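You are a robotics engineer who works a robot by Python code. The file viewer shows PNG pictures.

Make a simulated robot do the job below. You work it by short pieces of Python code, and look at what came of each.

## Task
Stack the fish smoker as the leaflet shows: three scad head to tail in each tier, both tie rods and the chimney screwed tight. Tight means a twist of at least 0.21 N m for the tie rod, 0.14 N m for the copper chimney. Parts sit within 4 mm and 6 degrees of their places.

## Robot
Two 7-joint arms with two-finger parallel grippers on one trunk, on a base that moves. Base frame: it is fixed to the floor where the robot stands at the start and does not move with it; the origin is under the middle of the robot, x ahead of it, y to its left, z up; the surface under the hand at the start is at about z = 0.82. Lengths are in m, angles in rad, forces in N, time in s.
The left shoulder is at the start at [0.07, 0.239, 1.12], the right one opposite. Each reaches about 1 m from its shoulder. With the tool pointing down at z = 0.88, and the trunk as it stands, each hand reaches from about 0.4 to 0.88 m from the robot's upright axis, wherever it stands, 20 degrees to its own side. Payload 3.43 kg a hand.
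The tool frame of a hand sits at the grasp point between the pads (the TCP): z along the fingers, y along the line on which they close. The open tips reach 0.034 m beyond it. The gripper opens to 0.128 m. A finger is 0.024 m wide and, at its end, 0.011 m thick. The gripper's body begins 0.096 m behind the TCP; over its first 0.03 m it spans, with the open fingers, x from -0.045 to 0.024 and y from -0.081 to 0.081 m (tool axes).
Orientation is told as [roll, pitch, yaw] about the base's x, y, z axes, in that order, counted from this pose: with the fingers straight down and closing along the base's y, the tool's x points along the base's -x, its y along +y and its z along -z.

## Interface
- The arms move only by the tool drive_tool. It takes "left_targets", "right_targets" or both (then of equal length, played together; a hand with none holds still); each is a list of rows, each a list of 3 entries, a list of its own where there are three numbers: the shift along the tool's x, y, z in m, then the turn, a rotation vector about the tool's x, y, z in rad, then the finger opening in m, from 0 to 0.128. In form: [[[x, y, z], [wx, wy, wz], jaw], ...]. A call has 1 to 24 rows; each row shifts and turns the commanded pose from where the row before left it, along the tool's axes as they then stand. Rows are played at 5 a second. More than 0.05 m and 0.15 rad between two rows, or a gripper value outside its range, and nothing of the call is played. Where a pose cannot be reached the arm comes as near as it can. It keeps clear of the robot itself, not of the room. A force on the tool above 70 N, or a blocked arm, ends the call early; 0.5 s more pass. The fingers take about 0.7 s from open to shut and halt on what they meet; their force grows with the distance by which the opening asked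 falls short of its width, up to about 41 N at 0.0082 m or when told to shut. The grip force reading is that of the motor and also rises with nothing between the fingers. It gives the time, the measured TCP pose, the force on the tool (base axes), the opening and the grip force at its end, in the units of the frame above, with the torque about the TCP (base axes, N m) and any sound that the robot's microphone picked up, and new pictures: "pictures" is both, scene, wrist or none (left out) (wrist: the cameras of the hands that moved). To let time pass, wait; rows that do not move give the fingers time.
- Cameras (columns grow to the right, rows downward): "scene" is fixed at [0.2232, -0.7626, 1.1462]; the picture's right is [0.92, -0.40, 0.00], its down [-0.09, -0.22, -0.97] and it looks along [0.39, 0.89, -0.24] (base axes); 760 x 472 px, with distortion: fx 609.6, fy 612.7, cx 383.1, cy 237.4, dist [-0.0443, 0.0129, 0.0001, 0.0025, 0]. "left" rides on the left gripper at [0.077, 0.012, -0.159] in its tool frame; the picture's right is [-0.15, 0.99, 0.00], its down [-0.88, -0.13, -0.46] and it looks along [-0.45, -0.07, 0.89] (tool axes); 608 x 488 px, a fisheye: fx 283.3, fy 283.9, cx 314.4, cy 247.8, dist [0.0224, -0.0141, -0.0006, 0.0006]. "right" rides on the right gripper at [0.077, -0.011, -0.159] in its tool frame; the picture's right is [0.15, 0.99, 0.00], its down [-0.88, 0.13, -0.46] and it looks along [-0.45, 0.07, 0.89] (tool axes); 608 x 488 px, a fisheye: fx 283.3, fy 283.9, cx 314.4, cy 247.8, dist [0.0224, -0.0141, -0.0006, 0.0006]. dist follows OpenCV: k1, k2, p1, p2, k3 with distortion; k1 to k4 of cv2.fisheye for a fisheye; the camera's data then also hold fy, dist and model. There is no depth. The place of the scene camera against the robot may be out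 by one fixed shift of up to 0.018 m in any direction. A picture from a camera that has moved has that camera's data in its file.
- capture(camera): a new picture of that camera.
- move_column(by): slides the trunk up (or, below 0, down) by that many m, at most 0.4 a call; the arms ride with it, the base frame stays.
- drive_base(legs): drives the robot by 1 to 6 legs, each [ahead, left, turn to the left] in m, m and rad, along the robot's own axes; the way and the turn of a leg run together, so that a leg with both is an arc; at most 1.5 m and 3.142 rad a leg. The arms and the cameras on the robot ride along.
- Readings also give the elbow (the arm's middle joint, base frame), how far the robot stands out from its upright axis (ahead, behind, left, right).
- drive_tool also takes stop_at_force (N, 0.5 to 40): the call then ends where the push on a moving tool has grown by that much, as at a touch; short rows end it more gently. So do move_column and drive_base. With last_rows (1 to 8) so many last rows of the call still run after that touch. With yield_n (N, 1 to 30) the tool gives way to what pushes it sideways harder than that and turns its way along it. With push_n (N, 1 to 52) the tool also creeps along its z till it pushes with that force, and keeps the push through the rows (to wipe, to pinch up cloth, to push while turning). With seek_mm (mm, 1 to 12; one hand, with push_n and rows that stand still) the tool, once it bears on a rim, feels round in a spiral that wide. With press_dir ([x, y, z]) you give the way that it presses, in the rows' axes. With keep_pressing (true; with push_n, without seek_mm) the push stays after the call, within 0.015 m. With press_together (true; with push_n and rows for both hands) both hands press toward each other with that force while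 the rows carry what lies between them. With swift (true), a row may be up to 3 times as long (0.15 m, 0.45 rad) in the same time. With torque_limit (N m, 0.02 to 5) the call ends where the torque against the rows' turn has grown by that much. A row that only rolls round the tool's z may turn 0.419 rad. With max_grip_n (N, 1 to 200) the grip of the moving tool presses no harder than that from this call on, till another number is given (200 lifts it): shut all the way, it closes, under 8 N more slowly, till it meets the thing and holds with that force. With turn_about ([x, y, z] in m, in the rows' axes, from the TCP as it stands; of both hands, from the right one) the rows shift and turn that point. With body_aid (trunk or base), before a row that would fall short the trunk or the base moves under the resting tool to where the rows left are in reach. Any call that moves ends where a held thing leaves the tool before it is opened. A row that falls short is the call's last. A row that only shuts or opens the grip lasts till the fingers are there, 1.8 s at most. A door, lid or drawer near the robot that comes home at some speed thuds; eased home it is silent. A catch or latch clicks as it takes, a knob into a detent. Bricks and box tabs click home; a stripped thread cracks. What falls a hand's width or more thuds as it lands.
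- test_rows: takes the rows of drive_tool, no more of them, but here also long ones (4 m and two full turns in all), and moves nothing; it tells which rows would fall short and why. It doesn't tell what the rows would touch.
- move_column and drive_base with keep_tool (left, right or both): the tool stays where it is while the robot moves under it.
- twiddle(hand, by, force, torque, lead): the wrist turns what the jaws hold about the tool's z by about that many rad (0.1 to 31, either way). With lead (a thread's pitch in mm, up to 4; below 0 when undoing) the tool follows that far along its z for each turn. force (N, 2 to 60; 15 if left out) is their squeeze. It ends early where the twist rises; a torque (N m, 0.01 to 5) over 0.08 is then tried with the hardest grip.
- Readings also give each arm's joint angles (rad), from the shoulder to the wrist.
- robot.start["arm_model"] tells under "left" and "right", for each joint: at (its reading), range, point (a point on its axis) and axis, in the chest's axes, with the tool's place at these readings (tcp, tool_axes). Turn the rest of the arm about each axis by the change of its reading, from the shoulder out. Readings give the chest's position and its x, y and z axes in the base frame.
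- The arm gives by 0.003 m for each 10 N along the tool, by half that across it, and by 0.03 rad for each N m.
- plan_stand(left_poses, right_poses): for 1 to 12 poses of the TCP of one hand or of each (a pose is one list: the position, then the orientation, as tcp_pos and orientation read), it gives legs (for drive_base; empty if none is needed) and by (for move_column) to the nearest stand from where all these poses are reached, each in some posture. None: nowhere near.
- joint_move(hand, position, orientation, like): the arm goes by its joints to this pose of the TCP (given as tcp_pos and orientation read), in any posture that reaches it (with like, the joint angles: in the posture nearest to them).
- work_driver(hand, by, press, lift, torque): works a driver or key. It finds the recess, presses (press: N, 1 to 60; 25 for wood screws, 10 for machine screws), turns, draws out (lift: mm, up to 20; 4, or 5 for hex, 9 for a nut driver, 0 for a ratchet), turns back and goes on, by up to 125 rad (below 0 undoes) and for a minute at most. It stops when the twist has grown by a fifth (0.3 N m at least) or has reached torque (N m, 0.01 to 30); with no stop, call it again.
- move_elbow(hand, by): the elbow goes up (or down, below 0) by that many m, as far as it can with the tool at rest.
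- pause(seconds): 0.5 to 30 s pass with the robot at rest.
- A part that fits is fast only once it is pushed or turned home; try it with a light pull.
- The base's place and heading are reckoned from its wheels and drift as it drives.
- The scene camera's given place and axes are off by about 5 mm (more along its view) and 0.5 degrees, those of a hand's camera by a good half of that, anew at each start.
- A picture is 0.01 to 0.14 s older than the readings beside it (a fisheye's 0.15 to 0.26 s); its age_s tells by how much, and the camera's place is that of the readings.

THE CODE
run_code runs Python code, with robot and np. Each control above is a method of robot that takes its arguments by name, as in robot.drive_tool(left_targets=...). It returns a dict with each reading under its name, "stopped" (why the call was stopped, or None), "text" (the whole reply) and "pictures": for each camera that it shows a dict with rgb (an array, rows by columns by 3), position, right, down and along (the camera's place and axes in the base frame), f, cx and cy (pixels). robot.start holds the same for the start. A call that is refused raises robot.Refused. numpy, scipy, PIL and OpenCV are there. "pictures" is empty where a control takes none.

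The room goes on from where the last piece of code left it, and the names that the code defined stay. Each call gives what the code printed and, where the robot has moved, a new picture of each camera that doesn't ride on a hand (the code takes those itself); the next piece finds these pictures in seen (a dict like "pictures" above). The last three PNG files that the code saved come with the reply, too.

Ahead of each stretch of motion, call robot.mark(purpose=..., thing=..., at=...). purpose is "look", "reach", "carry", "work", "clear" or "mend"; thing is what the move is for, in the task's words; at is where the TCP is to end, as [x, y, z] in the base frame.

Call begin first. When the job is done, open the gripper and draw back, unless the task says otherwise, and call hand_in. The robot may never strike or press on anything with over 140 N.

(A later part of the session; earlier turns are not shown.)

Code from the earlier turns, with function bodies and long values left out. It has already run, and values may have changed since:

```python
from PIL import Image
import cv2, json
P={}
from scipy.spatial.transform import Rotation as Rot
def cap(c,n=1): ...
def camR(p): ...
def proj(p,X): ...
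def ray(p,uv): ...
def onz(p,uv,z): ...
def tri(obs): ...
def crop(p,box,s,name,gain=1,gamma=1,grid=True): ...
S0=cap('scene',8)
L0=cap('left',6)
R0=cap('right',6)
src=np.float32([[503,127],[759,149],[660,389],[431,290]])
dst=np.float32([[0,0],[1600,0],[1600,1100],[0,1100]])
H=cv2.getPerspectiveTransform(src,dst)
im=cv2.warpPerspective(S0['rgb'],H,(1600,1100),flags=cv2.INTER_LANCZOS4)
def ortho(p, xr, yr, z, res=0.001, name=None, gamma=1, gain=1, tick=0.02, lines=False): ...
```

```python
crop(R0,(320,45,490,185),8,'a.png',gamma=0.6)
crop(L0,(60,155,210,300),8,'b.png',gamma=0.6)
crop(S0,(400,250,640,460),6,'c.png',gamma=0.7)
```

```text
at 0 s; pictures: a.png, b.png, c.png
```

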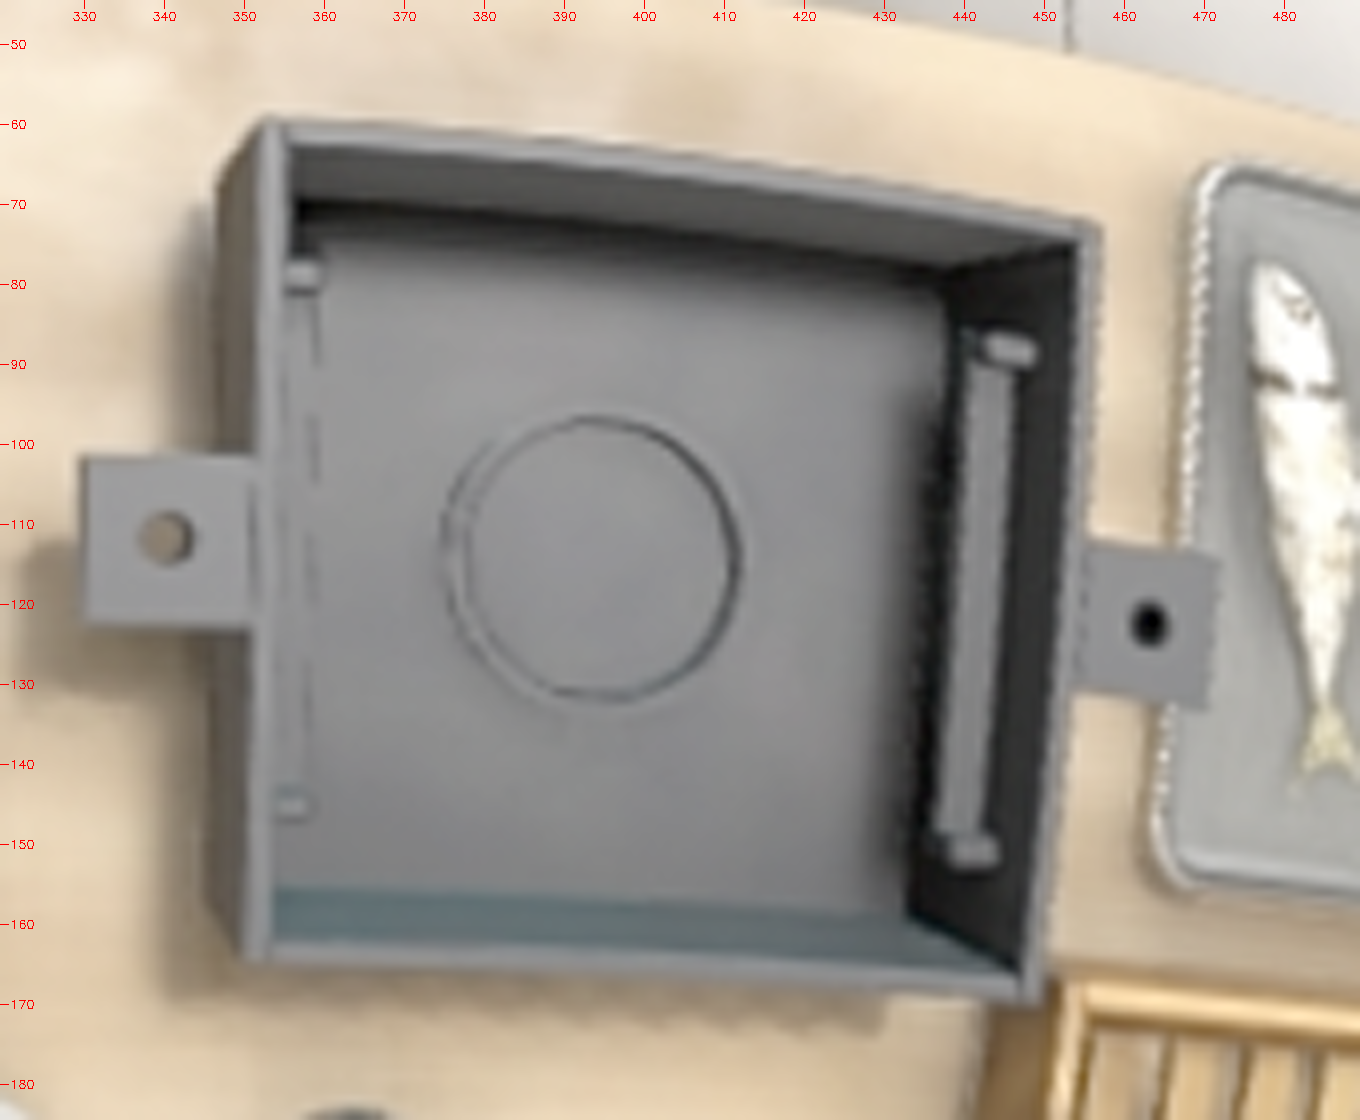

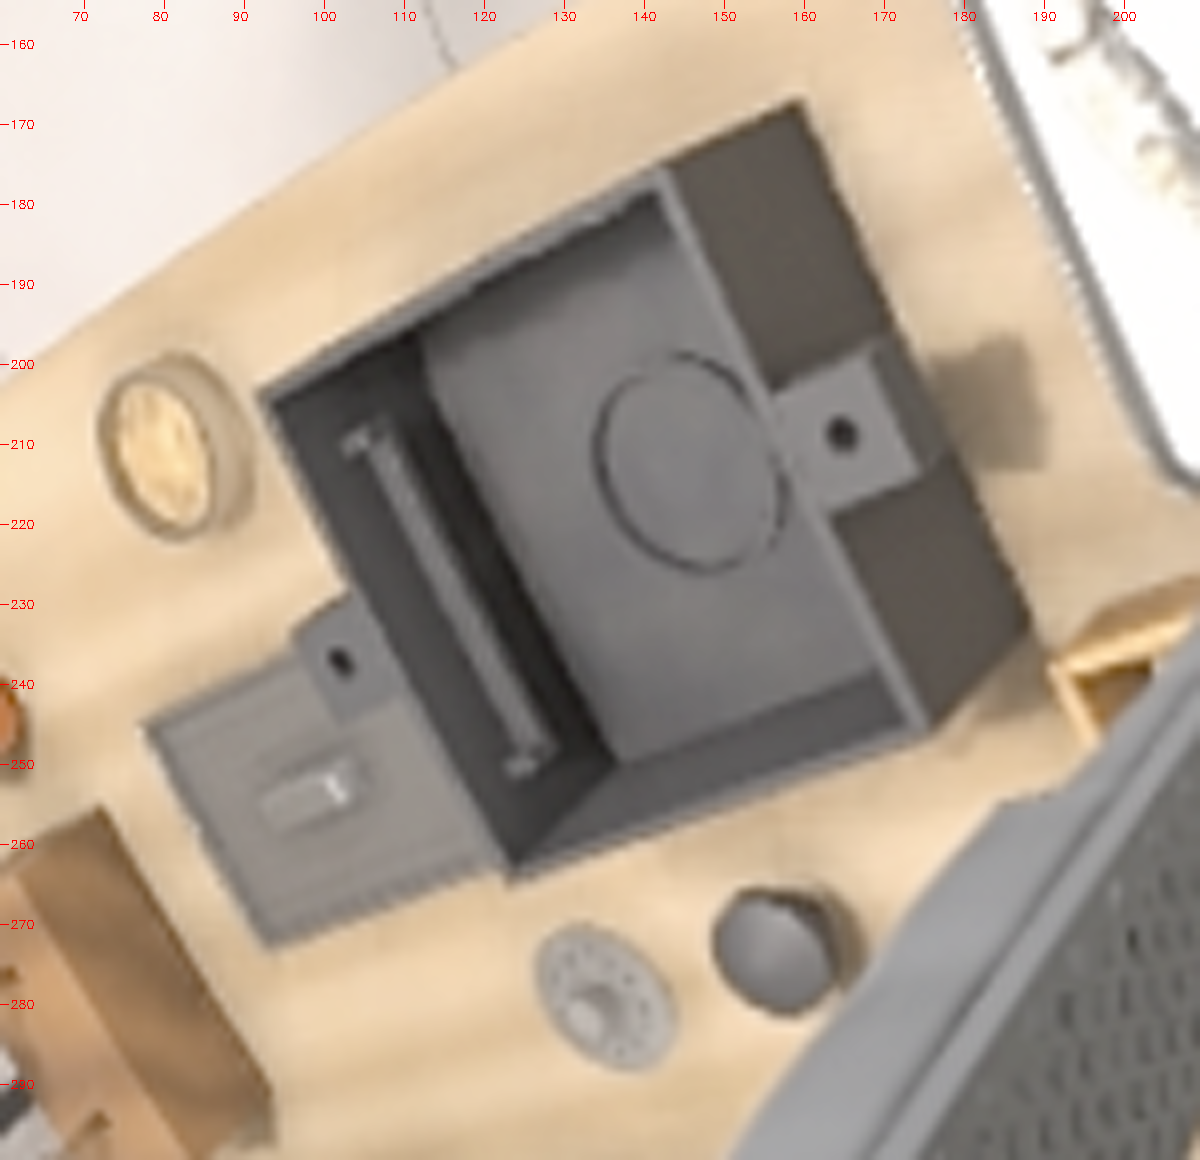

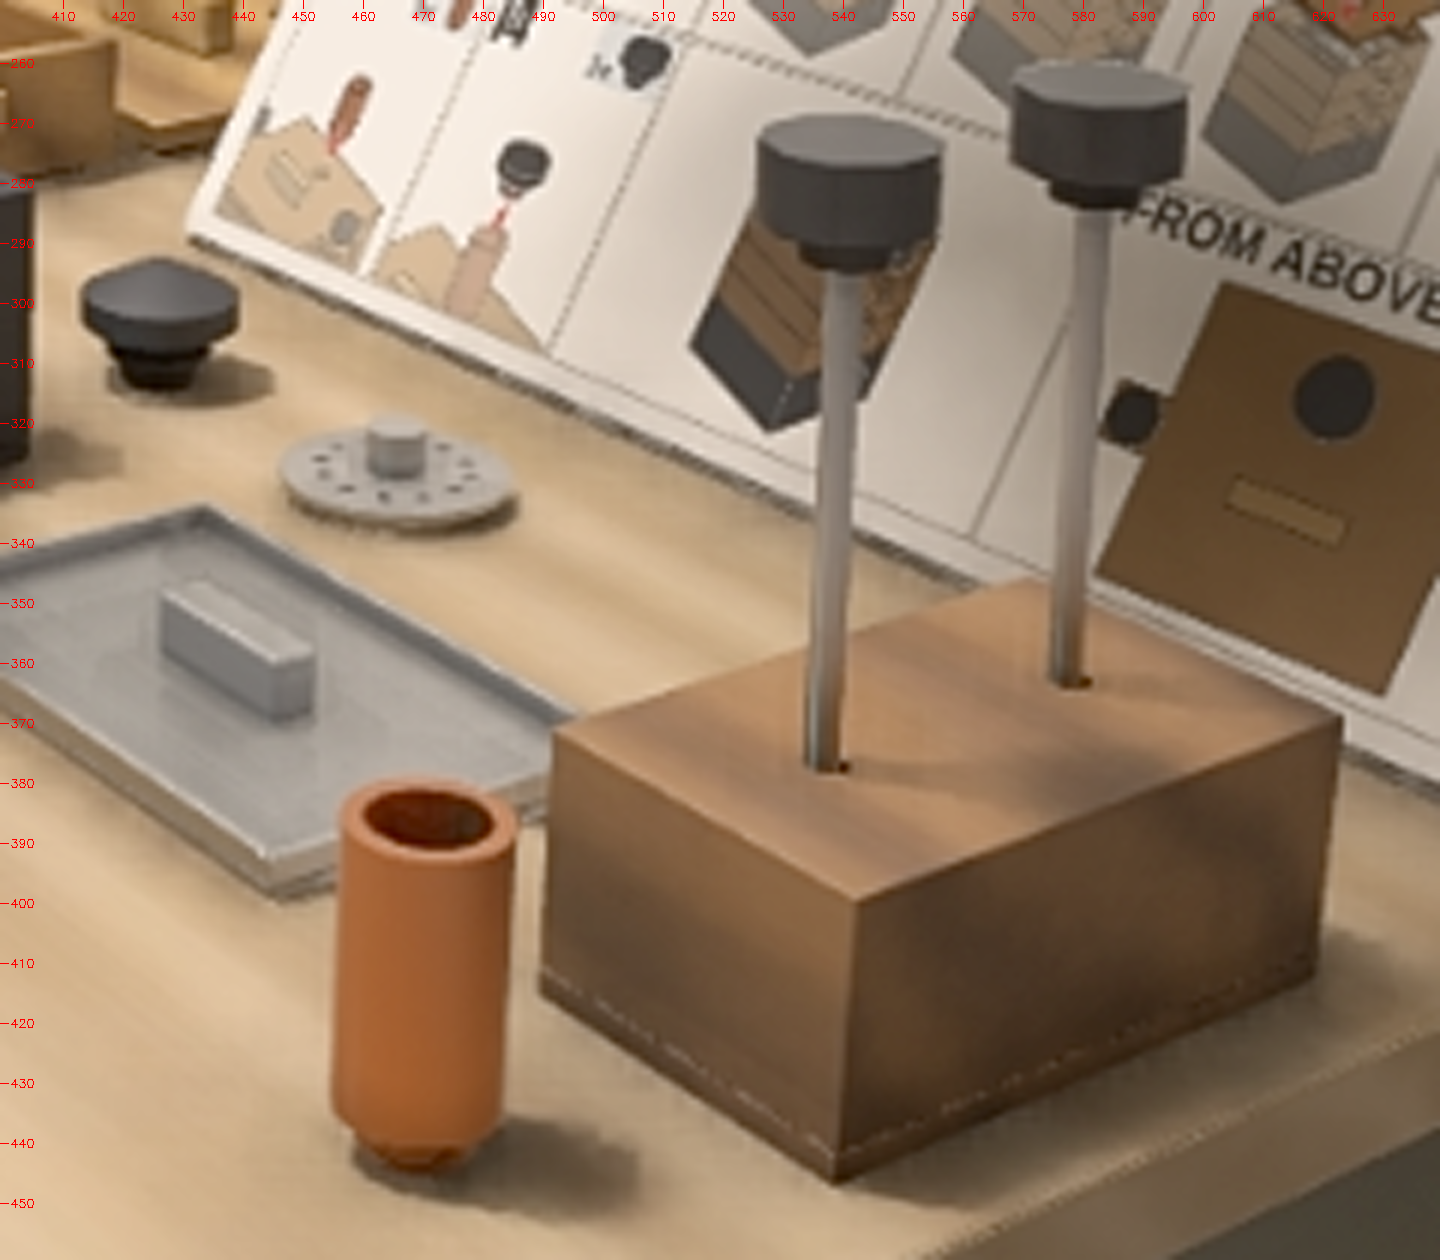

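```python
def A(x,y,x0,y0,s): return (x0+x/s-0.5,y0+y/s-0.5)
r=lambda x,y:A(x,y,320,45,8); l=lambda x,y:A(x,y,60,155,8); s=lambda x,y:A(x,y,160,190,5); s2=lambda x,y:A(x,y,400,250,6)
F={'holeR':(r(166,538),l(341,661),s(1024,517)),
'holeL':(r(1150,623),l(842,433),s(720,351)),
'nearR':(r(263,117),l(256,392),s(745,550)),
'nearL':(r(1101,224),l(663,164),s(518,400)),
'farL':(r(1040,1004),l(932,734),s(951,331)),
'farR':(r(245,962),l(508,887),s(1229,458))}
np.set_printoptions(precision=4,suppress=True,linewidth=160)
for k,(a,b,c) in F.items():
    print(k,tri([(R0,a),(L0,b)]),tri([(R0,a),(S0,c)])[0],tri([(R0,a),(L0,b),(S0,c)]))
crop(R0,(110,40,390,225),5,'a.png',gamma=0.8)
crop(R0,(410,150,608,320),7,'b.png',gamma=0.8)
crop(L0,(180,165,440,340),6,'c.png',gamma=0.8)
```

```text
holeR (array([ 0.5082, -0.0424,  0.8938]), [array([0.1, 0.5]), array([-0.2, -0.3])]) [ 0.5074 -0.0416  0.8814] (array([ 0.5079, -0.0448,  0.8862]), [array([-2.1, -0. ]), array([ 1.1, -1.8]), array([ 1.2, -2.7])])
holeL (array([0.4812, 0.1372, 0.8927]), [array([0. , 0.6]), array([-0.3, -0.5])]) [0.4781 0.1432 0.8823] (array([0.4793, 0.1375, 0.8875]), [array([-1.2, -0.7]), array([ 0.9, -2.4]), array([ 2.5, -2.1])])
nearR (array([ 0.4338, -0.0378,  0.8929]), [array([0.1, 0.9]), array([-0.3, -0.4])]) [ 0.4308 -0.0372  0.8815] (array([ 0.4324, -0.04  ,  0.8857]), [array([-2.1,  0.5]), array([ 0.9, -2.1]), array([ 1.4, -2.6])])
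nearL (array([0.4119, 0.1117, 0.8929]), [array([0. , 0.8]), array([-0.4, -0.6])]) [0.4069 0.1172 0.8818] (array([0.4092, 0.1116, 0.8869]), [array([-1.7, -0.5]), array([ 0.9, -2.8]), array([ 2.7, -2.3])])
farL (array([0.5562, 0.1336, 0.8927]), [array([0. , 0.5]), array([-0.2, -0.4])]) [0.5554 0.1398 0.8815] (array([0.5553, 0.1338, 0.8872]), [array([-1.2, -0.8]), array([ 1. , -2.1]), array([ 2.1, -2.4])])
farR (array([ 0.5787, -0.0166,  0.8938]), [array([0.1, 0.7]), array([-0.2, -0.4])]) [ 0.5802 -0.0151  0.8808] (array([ 0.5798, -0.0188,  0.886 ]), [array([-2.2,  0.2]), array([ 1.2, -1.7]), array([ 0.6, -2.7])])
at 0 s; pictures: a.png, b.png, c.png
```

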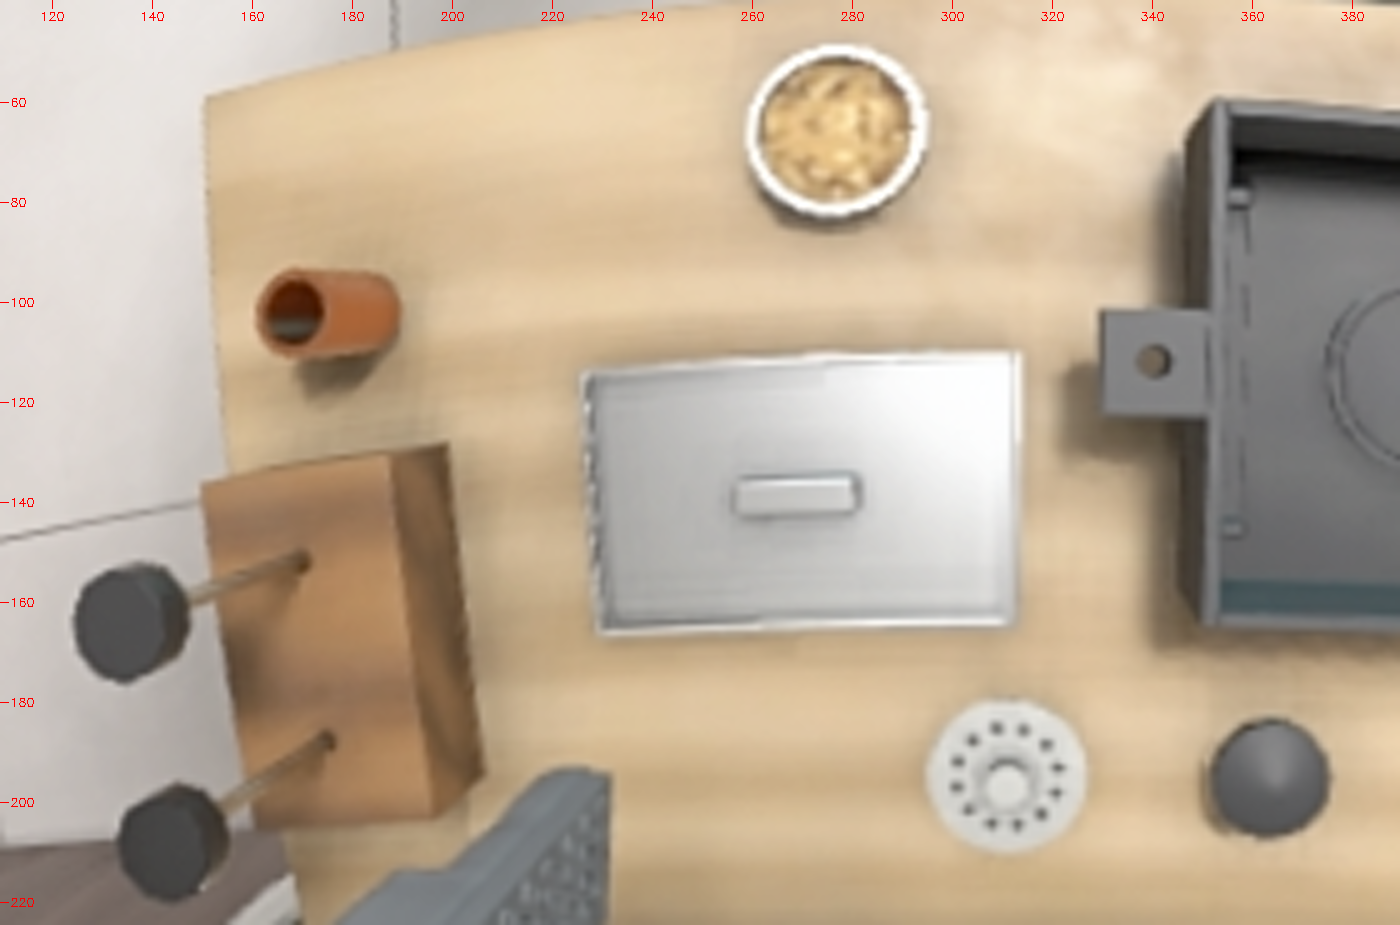

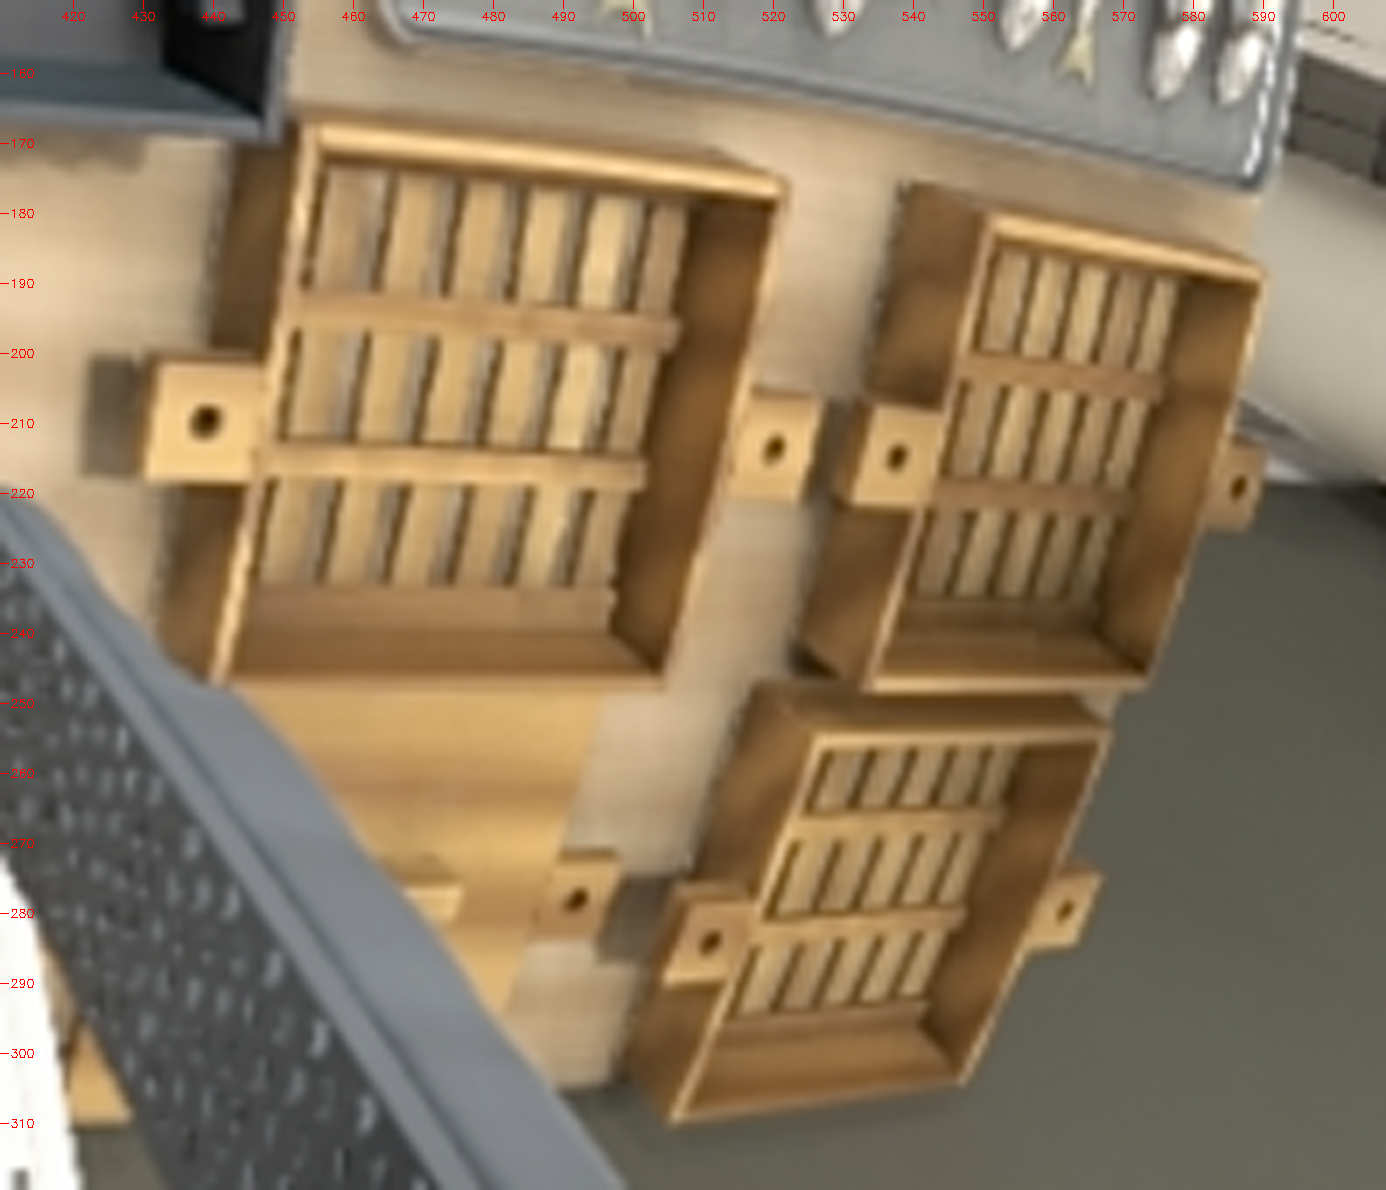

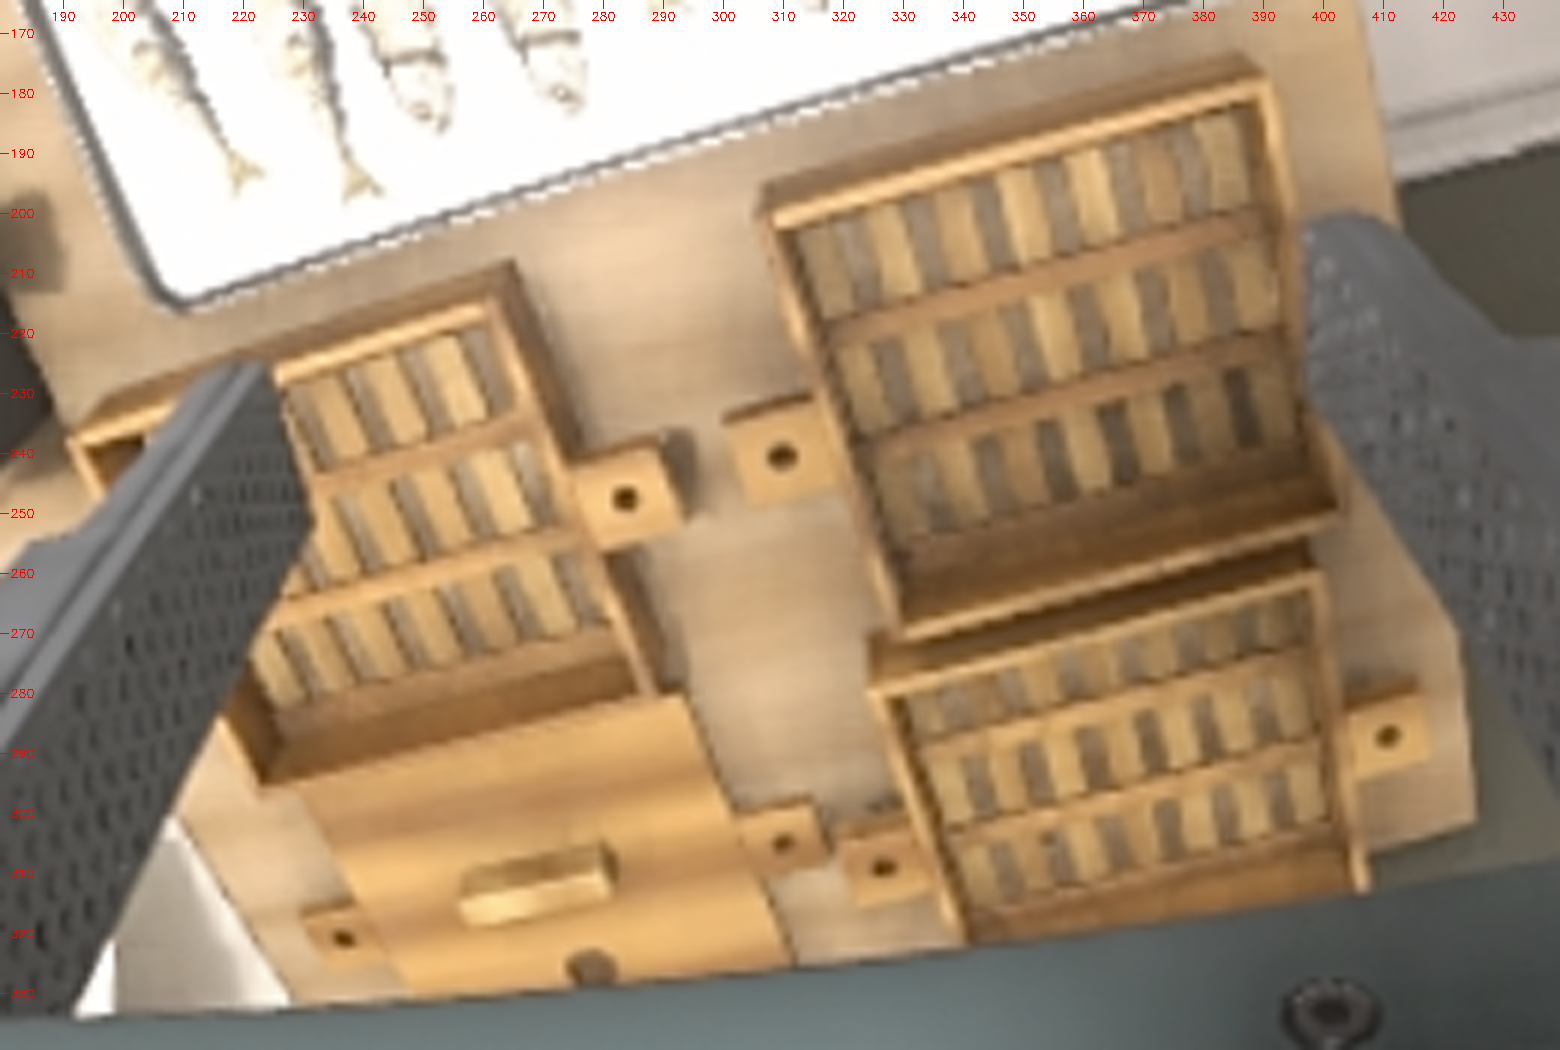

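```python
from scipy.optimize import least_squares
rb=lambda x,y:A(x,y,410,150,7); lc=lambda x,y:A(x,y,180,165,6); ra=lambda x,y:A(x,y,110,40,5)
F2={'T1holeL':(rb(774,450),lc(625,498),s(881,258)),
'T1holeR':(rb(205,422),None,s(1141,373)),
'T1nearR':(rb(303,122),lc(68,440),None),
'T1nearL':(rb(788,180),lc(494,303),s(725,292)),
'T1farL':(rb(666,689),lc(659,700),s(1068,241)),
'T1farR':(rb(208,688),lc(262,788),s(1298,335)),
'T2holeR':(rb(897,456),lc(782,456),s(826,231)),
'T2holeL':(rb(1238,486),None,s(639,147)),
'T2nearR':(rb(986,213),lc(770,216),s(637,243)),
'T2nearL':(rb(1266,270),lc(1273,80),s(492,173)),
'T2farL':(rb(1150,689),lc(1346,519),s(801,136)),
'T2farR':(rb(862,691),lc(895,647),s(964,201)),
'T3holeR':(rb(709,942),lc(884,867),s(1183,190)),
'T3holeL':(rb(1066,909),lc(1387,736),None),
'T3nearR':(rb(812,736),lc(868,688),None),
'T3nearL':(rb(1110,731),lc(1326,570),s(845,138)),
'T3farR':(rb(670,1122),None,s(1308,162)),
'T3farL':(rb(966,1084),None,s(1120,102)),
'LidholeL':(rb(576,899),lc(784,843),None),
'captop':(ra(1272,778),l(768,955),s2(160,259)),
'covertop':(ra(1008,787),l(584,1016),s2(397,428)),
'cup':(ra(837,130),l(158,457),s(951,902)),
'trayfarR':(ra(597,634),l(270,950),None),
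'traynearR':(ra(582,372),l(141,727),s2(270,863)),
'blocknearLb':(ra(448,443),l(102,805),s2(538,993)),
}
F.update(F2)
W={}
for k,(a,b,c) in F.items():
    if a and b:
        X,e=tri([(R0,a),(L0,b)]);W[k]=X;print(k,X,e)
ks=[k for k in W if F[k][2]]
def mk(p,v):
    q=dict(p);Rr=Rot.from_rotvec(v[3:6]).as_matrix()
    q['position']=p['position']+v[:3]
    for n in('right','down','along'):q[n]=Rr@p[n]
    return q
def res(v):
    q=mk(S0,v)
    return np.concatenate([(proj(q,W[k])-F[k][2]) for k in ks]+[v[:3]/0.012,v[3:]/0.008])
o=least_squares(res,np.zeros(6),loss='soft_l1');SV=o.x;print(SV,np.round(o.fun,1))
Sc=mk(S0,SV)
for k,(a,b,c) in F.items():
    if a and c and not b:
        X,e=tri([(R0,a),(Sc,c)]);W[k]=X;print(k,X,e)
G={'chimtop':(ra(293,315),s2(428,818)),'rod1top':(ra(122,626),s2(850,139)),'rod2top':(ra(166,847),s2(1099,80)),
'rod1hole':(ra(300,561),s2(828,768)),'rod2hole':(ra(326,741),s2(1070,683)),'blknearR':(ra(202,484),s2(857,903)),'blknearL':(ra(388,453),s2(552,732)),'blkfarL':(ra(431,816),s2(1033,577)),'blkfarR':(ra(253,828),s2(1343,717)),
'trayfarL':(ra(1015,627),s2(203,505)),'traynearL':(ra(1022,351),s(1090,793)),'handletop':(ra(795,496),s2(237,622))}
for k,(a,c) in G.items():
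    X,e=tri([(R0,a),(Sc,c)]);W[k]=X;print(k,X,e)
```

```text
holeR [ 0.5082 -0.0424  0.8938] [array([0.1, 0.5]), array([-0.2, -0.3])]
holeL [0.4812 0.1372 0.8927] [array([0. , 0.6]), array([-0.3, -0.5])]
nearR [ 0.4338 -0.0378  0.8929] [array([0.1, 0.9]), array([-0.3, -0.4])]
nearL [0.4119 0.1117 0.8929] [array([0. , 0.8]), array([-0.4, -0.6])]
farL [0.5562 0.1336 0.8927] [array([0. , 0.5]), array([-0.2, -0.4])]
farR [ 0.5787 -0.0166  0.8938] [array([0.1, 0.7]), array([-0.2, -0.4])]
T1holeL [0.6018 0.3301 0.8638] [array([0.1, 0.8]), array([-0.3, -0.8])]
T1nearR [0.5543 0.1539 0.8639] [array([0.1, 1.3]), array([-0.5, -1. ])]
T1nearL [0.5321 0.3036 0.8636] [array([0.1, 1.4]), array([-0.6, -1.3])]
T1farL [0.6769 0.3262 0.8623] [array([0.1, 1. ]), array([-0.3, -0.9])]
T1farR [0.6983 0.1772 0.8603] [array([0. , 0.5]), array([-0.1, -0.4])]
T2holeR [0.5941 0.38   0.8639] [array([0.1, 1.1]), array([-0.4, -1.1])]
T2nearR [0.52   0.3878 0.8596] [array([0.1, 1.1]), array([-0.5, -1.2])]
T2nearL [0.4979 0.5358 0.8611] [array([0., 1.]), array([-0.5, -1.2])]
T2farL [0.6417 0.554  0.865 ] [array([0.1, 0.6]), array([-0.2, -0.7])]
T2farR [0.6657 0.4056 0.8642] [array([0.1, 1.2]), array([-0.4, -1.3])]
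T3holeR [0.7568 0.391  0.8629] [array([0.1, 1.1]), array([-0.3, -1.1])]
T3holeL [0.7289 0.5701 0.8637] [array([0.1, 1. ]), array([-0.4, -1.2])]
T3nearR [0.6831 0.395  0.8611] [array([0.1, 0.8]), array([-0.3, -0.8])]
T3nearL [0.6616 0.5483 0.8604] [array([0.1, 0.8]), array([-0.3, -1. ])]
LidholeL [0.7626 0.3541 0.8349] [array([0.1, 1.2]), array([-0.4, -1.2])]
captop [0.6321 0.022  0.8471] [array([0.1, 1.1]), array([-0.3, -0.7])]
covertop [ 0.6488 -0.062   0.8423] [array([0. , 0.5]), array([-0.1, -0.3])]
cup [ 0.4494 -0.1414  0.844 ] [array([0.1, 0.5]), array([-0.2, -0.3])]
trayfarR [ 0.6173 -0.2036  0.831 ] [array([0.1, 0.8]), array([-0.3, -0.5])]
traynearR [ 0.5313 -0.2141  0.834 ] [array([0.2, 0.9]), array([-0.3, -0.5])]
blocknearLb [ 0.5567 -0.2606  0.8289] [array([0.1, 0.6]), array([-0.2, -0.3])]
[ 0.0064  0.0361  0.0087 -0.0119 -0.0031 -0.0082] [ 0.3  0.4  0.3 -0.  -0.8  1.  -0.4 -0.2  0.9 -0.6  0.  -0.3  0.5 -0.2  0.3  0.2  0.3  0.7 -0.8  1.7 -0.8 -0.4 -0.8  2.  -0.   0.1 -0.2 -1.3  1.  -0.6  0.5
 -0.1  0.2  0.1 -0.1  6.4 -0.1 -0.5 -0.4 -0.2  0.6 -0.1 -0.1 -1.5  0.5  3.   0.7 -1.5 -0.4 -1. ]
T1holeR [0.6271 0.1488 0.8658] [array([-0.,  0.]), array([-0.,  0.])]
T2holeL [0.5667 0.5578 0.8629] [array([-0.5,  0.5]), array([-0.8, -0.3])]
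T3farR [0.8239 0.4129 0.864 ] [array([-0.3,  0.4]), array([-0.6,  0.1])]
T3farL [0.8029 0.5646 0.863 ] [array([-0.2,  0.2]), array([-0.3,  0. ])]
chimtop [ 0.5129 -0.292   0.8845] [array([ 0.1, -0.2]), array([ 0.3, -0.1])]
rod1top [ 0.5878 -0.2867  0.9829] [array([-0.1,  0.2]), array([-0.3,  0.1])]
rod2top [ 0.645  -0.2777  0.9832] [array([-0.4,  0.5]), array([-0.8,  0.4])]
rod1hole [ 0.5897 -0.2909  0.8767] [array([-0.1,  0.1]), array([-0.2,  0.1])]
rod2hole [ 0.6477 -0.2821  0.8767] [array([-0.1,  0.2]), array([-0.3,  0.1])]
blknearR [ 0.5664 -0.328   0.8764] [array([-0.2,  0.3]), array([-0.5,  0.2])]
blknearL [ 0.5554 -0.2616  0.8764] [array([-0.2,  0.3]), array([-0.5,  0.1])]
blkfarL [ 0.6701 -0.2452  0.8768] [array([-0.4,  0.6]), array([-1. ,  0.4])]
blkfarR [ 0.6803 -0.3116  0.877 ] [array([-0.2,  0.3]), array([-0.6,  0.3])]
trayfarL [ 0.5968 -0.0672  0.8336] [array([ 0.1, -0.1]), array([ 0.2, -0. ])]
traynearL [ 0.5104 -0.078   0.8328] [array([-0.3,  0.4]), array([-0.6, -0. ])]
handletop [ 0.5634 -0.1407  0.8431] [array([-0.2,  0.3]), array([-0.5,  0.1])]
at 0 s; pictures: none, as the robot has not moved
```

```python
S1=cap('scene',24)
a=crop(S1,(660,165,745,240),14,'a.png',grid=False)
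b=crop(S1,(485,200,535,255),14,None,grid=False)
c=crop(S1,(555,215,605,270),14,None,grid=False,gain=1.3)
Image.fromarray(np.hstack([b,c])).save('b.png')
crop(S1,(250,200,460,290),7,'c.png',gamma=0.8)
```

```text
at 0 s; pictures: a.png, b.png, c.png
```

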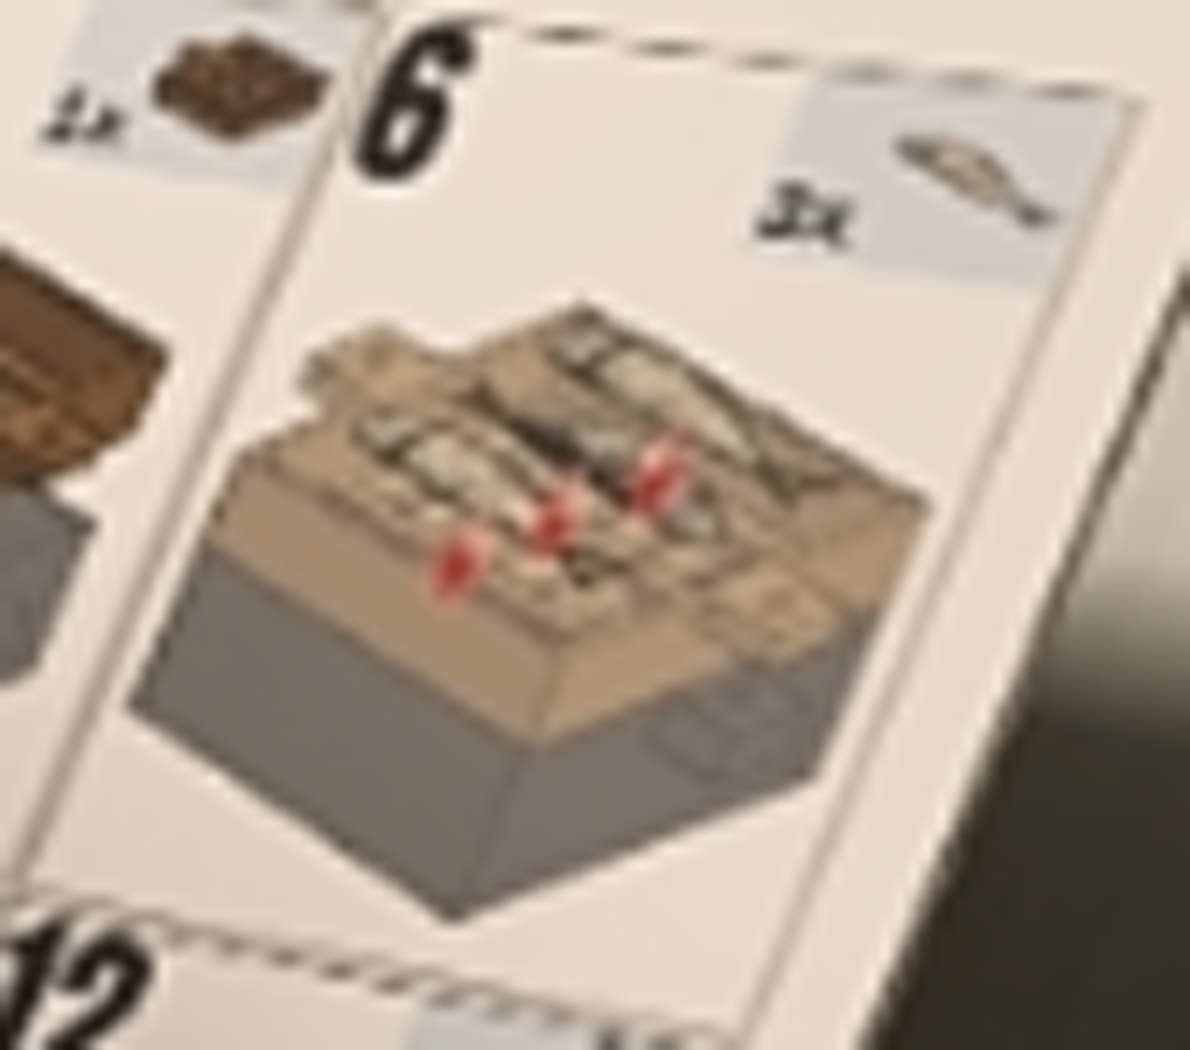

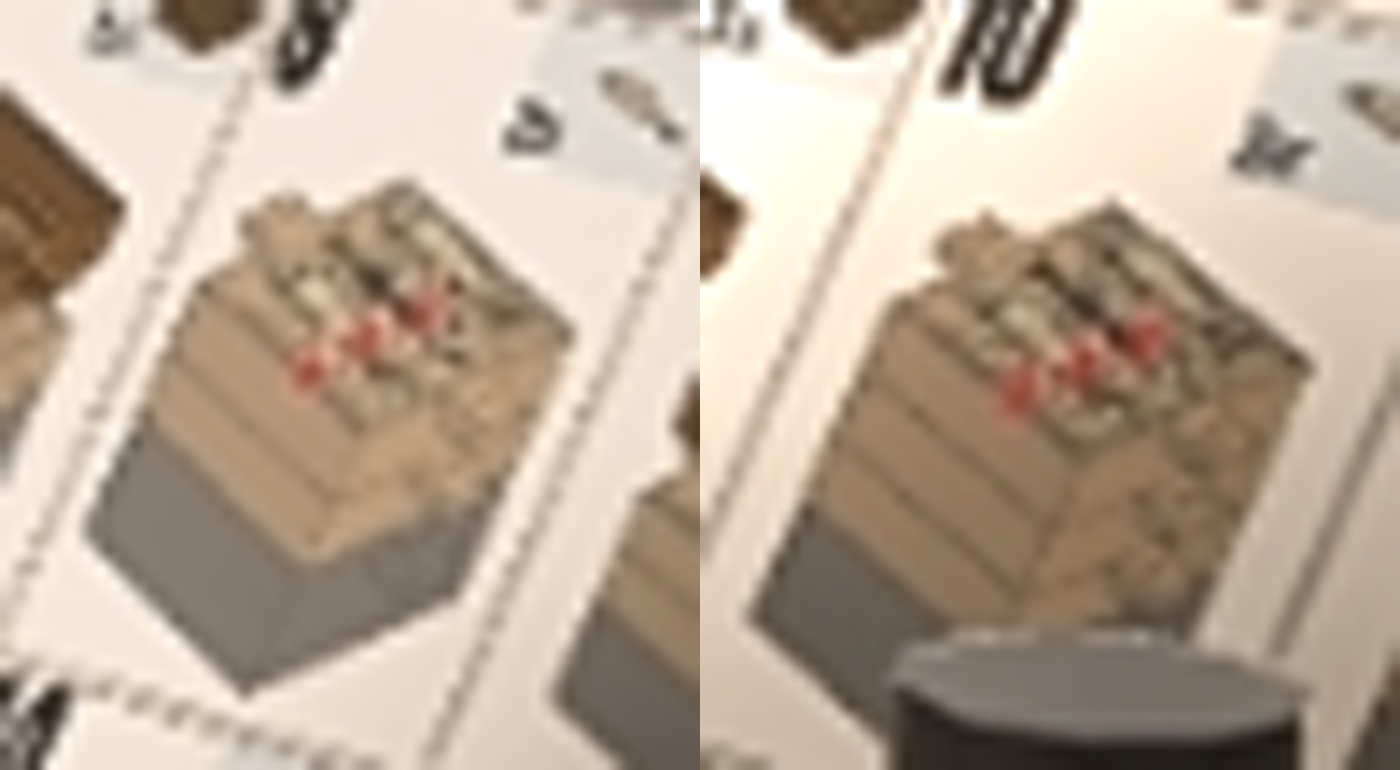

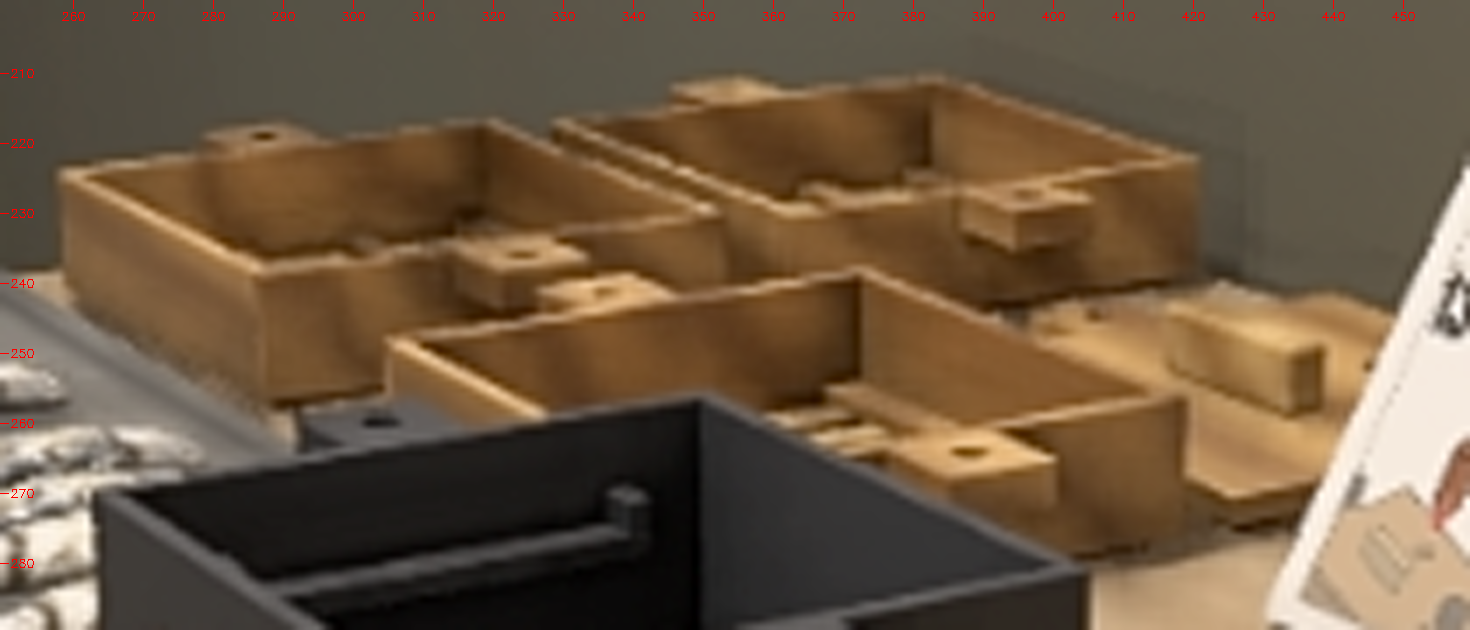

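```python
R00=np.diag([-1.,1.,-1.])
ST=dict(robot.start)
def upd(r):
    for k,v in r.items():
        if k not in('pictures',): ST[k]=v
    return r
def RM(rpy): return Rot.from_euler('xyz',rpy).as_matrix()@R00
def pose(h): return np.array(ST[h+'_tcp_pos'],float),np.array(ST[h+'_orientation'],float)
JAW={'left':0.128,'right':0.128}
def show(r,hs=('left','right')):
    print('t',r.get('time_s'),'stopped',r.get('stopped'))
    for h in hs: print(' ',h,r[h+'_tcp_pos'],r[h+'_orientation'],'F',r[h+'_contact_force'],'T',r[h+'_torque'],'w',r[h+'_width'],r[h+'_finger_force'],'q',r[h+'_joint angles'],'el',r[h+'_elbow'])
    for ln in r['text'].split('\n'):
        if not any(ln.startswith(x) for x in('left_','right_','time_s','trunk','robot x','stands','chest')): print('  |',ln)
def path(h,wps,v=0.042,w=0.135,rad=0.04,n=None,ease=True):
    """wps: list of (pos, yaw or rpy, jaw or None). returns list of 7-vectors, one per row"""
    p,o=pose(h); pts=[np.r_[p,o,JAW[h]]]
    for pos,ori,j in wps:
        ori=pts[-1][3:6] if ori is None else (np.array([0,0,ori]) if np.isscalar(ori) else np.array(ori))
        pts.append(np.r_[pos,ori,pts[-1][6] if j is None else j])
    d=pts[1][5]-pts[0][5]; pts[0][5]+=2*np.pi*np.round(d/(2*np.pi)) if abs(d)>4.5 else 0
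    dense=[pts[0]]
    for i in range(1,len(pts)-1):
        a,b,c=pts[i-1],pts[i],pts[i+1]
        la=np.linalg.norm(b[:3]-a[:3])+1e-9;lb=np.linalg.norm(c[:3]-b[:3])+1e-9
        rr=rad[i-1] if not np.isscalar(rad) else rad
        s0=b+(a-b)*min(rr/la,0.5);s1=b+(c-b)*min(rr/lb,0.5)
        for t in np.linspace(0,1,9): dense.append((1-t)**2*s0+2*t*(1-t)*b+t*t*s1)
    dense.append(pts[-1]);D=np.array(dense)
    df=np.diff(D,axis=0)
    c=np.maximum(np.linalg.norm(df[:,:3],axis=1)/v,np.linalg.norm(df[:,3:6],axis=1)/w)+1e-9
    s=np.r_[0,np.cumsum(c)];T=s[-1]
    if n is None: n=max(1,int(np.ceil(T+(1.2 if ease else 0))))
    wt=np.ones(n)
    if ease and n>=3: wt[0]=0.55;wt[-1]=0.4
    if ease and n>=6: wt[-2]=0.8
    u=np.cumsum(wt)/wt.sum()*T
    return [np.array([np.interp(x,s,D[:,k]) for k in range(7)]) for x in u]
def torows(h,P):
    p,o=pose(h);R=RM(o);rows=[]
    for q in P:
        R2=RM(q[3:6]);rows.append([(R.T@(q[:3]-p)).tolist(),Rot.from_matrix(R.T@R2).as_rotvec().tolist(),float(np.clip(q[6],0,0.128))]);p=q[:3];R=R2
    return rows
def play(rowsd,quiet=False,**kw):
    n=max(len(x) for x in rowsd.values())
    for h,x in rowsd.items():
        while len(x)<n:x.append([[0,0,0],[0,0,0],x[-1][2]])
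    for i in range(0,n,24):
        r=upd(robot.drive_tool(**{h+'_targets':x[i:i+24] for h,x in rowsd.items()},**kw))
        for h,x in rowsd.items(): JAW[h]=x[min(i+23,n-1)][2]
        if r['stopped']:break
    if not quiet: show(r,tuple(rowsd))
    return r
def go(h,wps,v=0.042,w=0.135,rad=0.04,n=None,ease=True,hold=0,**kw):
    rows=torows(h,path(h,wps,v,w,rad,n,ease))
    rows+= [[[0,0,0],[0,0,0],rows[-1][2]] for i in range(hold)]
    return play({h:rows},**kw)
def test(h,wps,**kw):
    rows=torows(h,path(h,wps,ease=False,v=0.1,w=0.3))
    print(robot.test_rows(**{h+'_targets':rows})['text'])
def jaw(h,j,**kw): return play({h:[[[0,0,0],[0,0,0],j]]},**kw)
VIEWS={}
def snap(c,name,n=4):
    p=cap(c,n)
    if c!='scene': p['tcp'],p['ori']=pose(c)
    p['cam']=c;VIEWS[name]=p;return p
for nm,p,c in(('R0',R0,'right'),('L0',L0,'left')):
    p['tcp'],p['ori']=pose(c);p['cam']=c;VIEWS[nm]=p
S1['cam']='scene';VIEWS['S0']=S1
YAW=np.radians(8.5)
test('right',[([0.449,-0.141,0.93],YAW,0.08),([0.449,-0.141,0.865],YAW,0.08),([0.449,-0.141,0.96],YAW,0.08),([0.495,0.048,0.96],YAW,0.08),([0.495,0.048,0.87],YAW,0.08)])
robot.mark(purpose='reach',thing='chip pan',at=[0.449,-0.141,0.868])
r=go('right',[([0.449,-0.141,0.97],YAW,0.08),([0.449,-0.141,0.925],YAW,0.08)])
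R1=snap('right','R1');crop(R1,(0,0,608,340),2.5,'a.png',gamma=0.8,grid=False)
```

```text
every row is in reach
t 3.1 stopped None
  right [0.4489, -0.1432, 0.9246] [0.001, -0.001, 0.149] F [-0.2, 0.7, 0.4] T [0.01, 0.02, 0.01] w 0.0805 0.1 q [1.73, 0.672, -1.618, 2.274, -1.445, 1.531, -1.693] el [0.4222, -0.4827, 1.1743]
  | right joints allow a turn about the tool's z of: [4.712, -1.222]
at 3 s; pictures: scene, a.png
```

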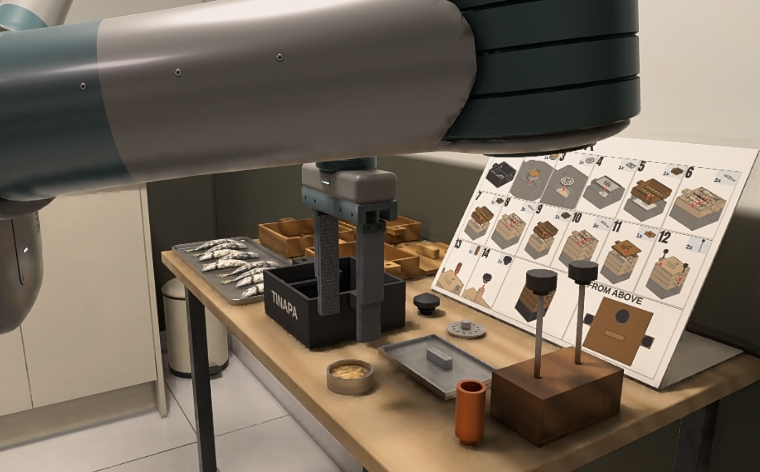

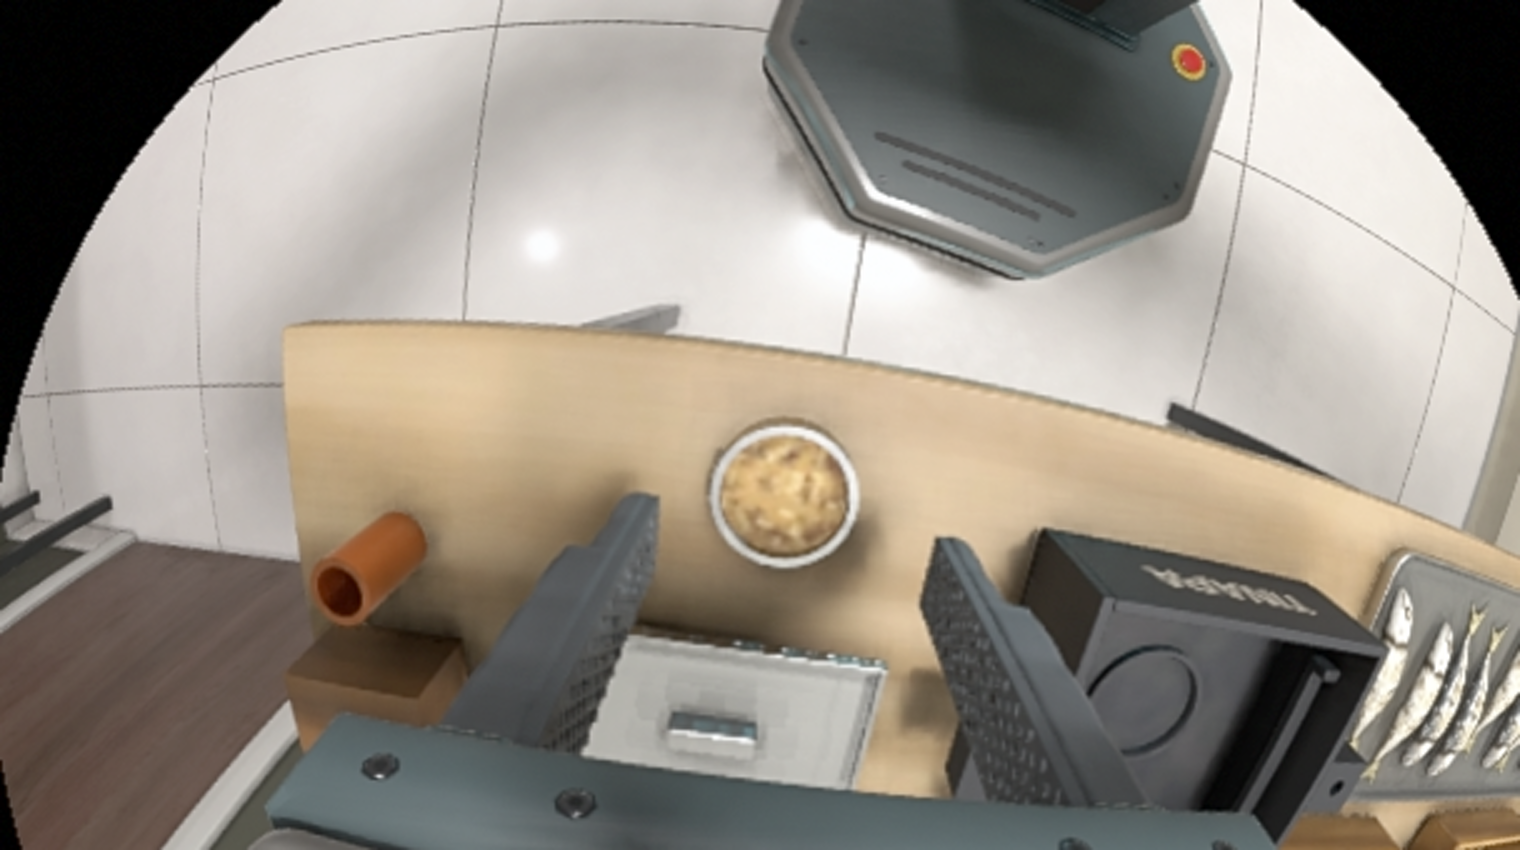

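```python
def mark(im,p,box,s,pts,col=(0,255,0)):
    for X in pts:
        u,v=proj(p,X);c=(int(round((u-box[0]+0.5)*s)),int(round((v-box[1]+0.5)*s)));cv2.drawMarker(im,c,col,cv2.MARKER_CROSS,9,1)
def tips(p,w):
    R=RM(p['ori']);return [p['tcp']+R@np.array([a,b*(w/2+c),0.034]) for a in(-.012,.012) for b in(-1,1) for c in (0,0.011)]
ims=[]
for p,w,box in((R1,0.0805,(215,160,425,260)),(R0,0.128,(205,180,450,270)),(L0,0.128,(195,185,440,275))):
    im=crop(p,box,6,None,gamma=0.7);mark(im,p,box,6,tips(p,w));ims.append(im)
Image.fromarray(ims[0]).save('a.png');Image.fromarray(np.vstack(ims[1:])).save('b.png')
S2=snap('scene','S2');box=(295,270,415,410);im=crop(S2,box,8,None,gamma=0.7);mark(im,Sc,box,8,tips(R1,0.0805));Image.fromarray(im).save('c.png')
print(robot.capture(camera='right').keys())
for p in(R0,R1,L0): print(RM(p['ori']).T@(p['position']-p['tcp']),camR(p)@RM(p['ori']))
```

```text
dict_keys(['stopped', 'text', 'taken', 'pictures'])
[ 0.076  -0.0117 -0.1589] [[ 0.1455  0.9894 -0.001 ]
 [-0.8811  0.1291 -0.455 ]
 [-0.4501  0.0671  0.8905]]
[ 0.0768 -0.0103 -0.1585] [[ 0.144   0.9896  0.0003]
 [-0.8808  0.1283 -0.4557]
 [-0.451   0.0654  0.8901]]
[ 0.0766  0.0124 -0.1575] [[-0.1475  0.9891  0.0011]
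 [-0.881  -0.1309 -0.4546]
 [-0.4495 -0.068   0.8907]]
at 3 s; pictures: a.png, b.png, c.png
```

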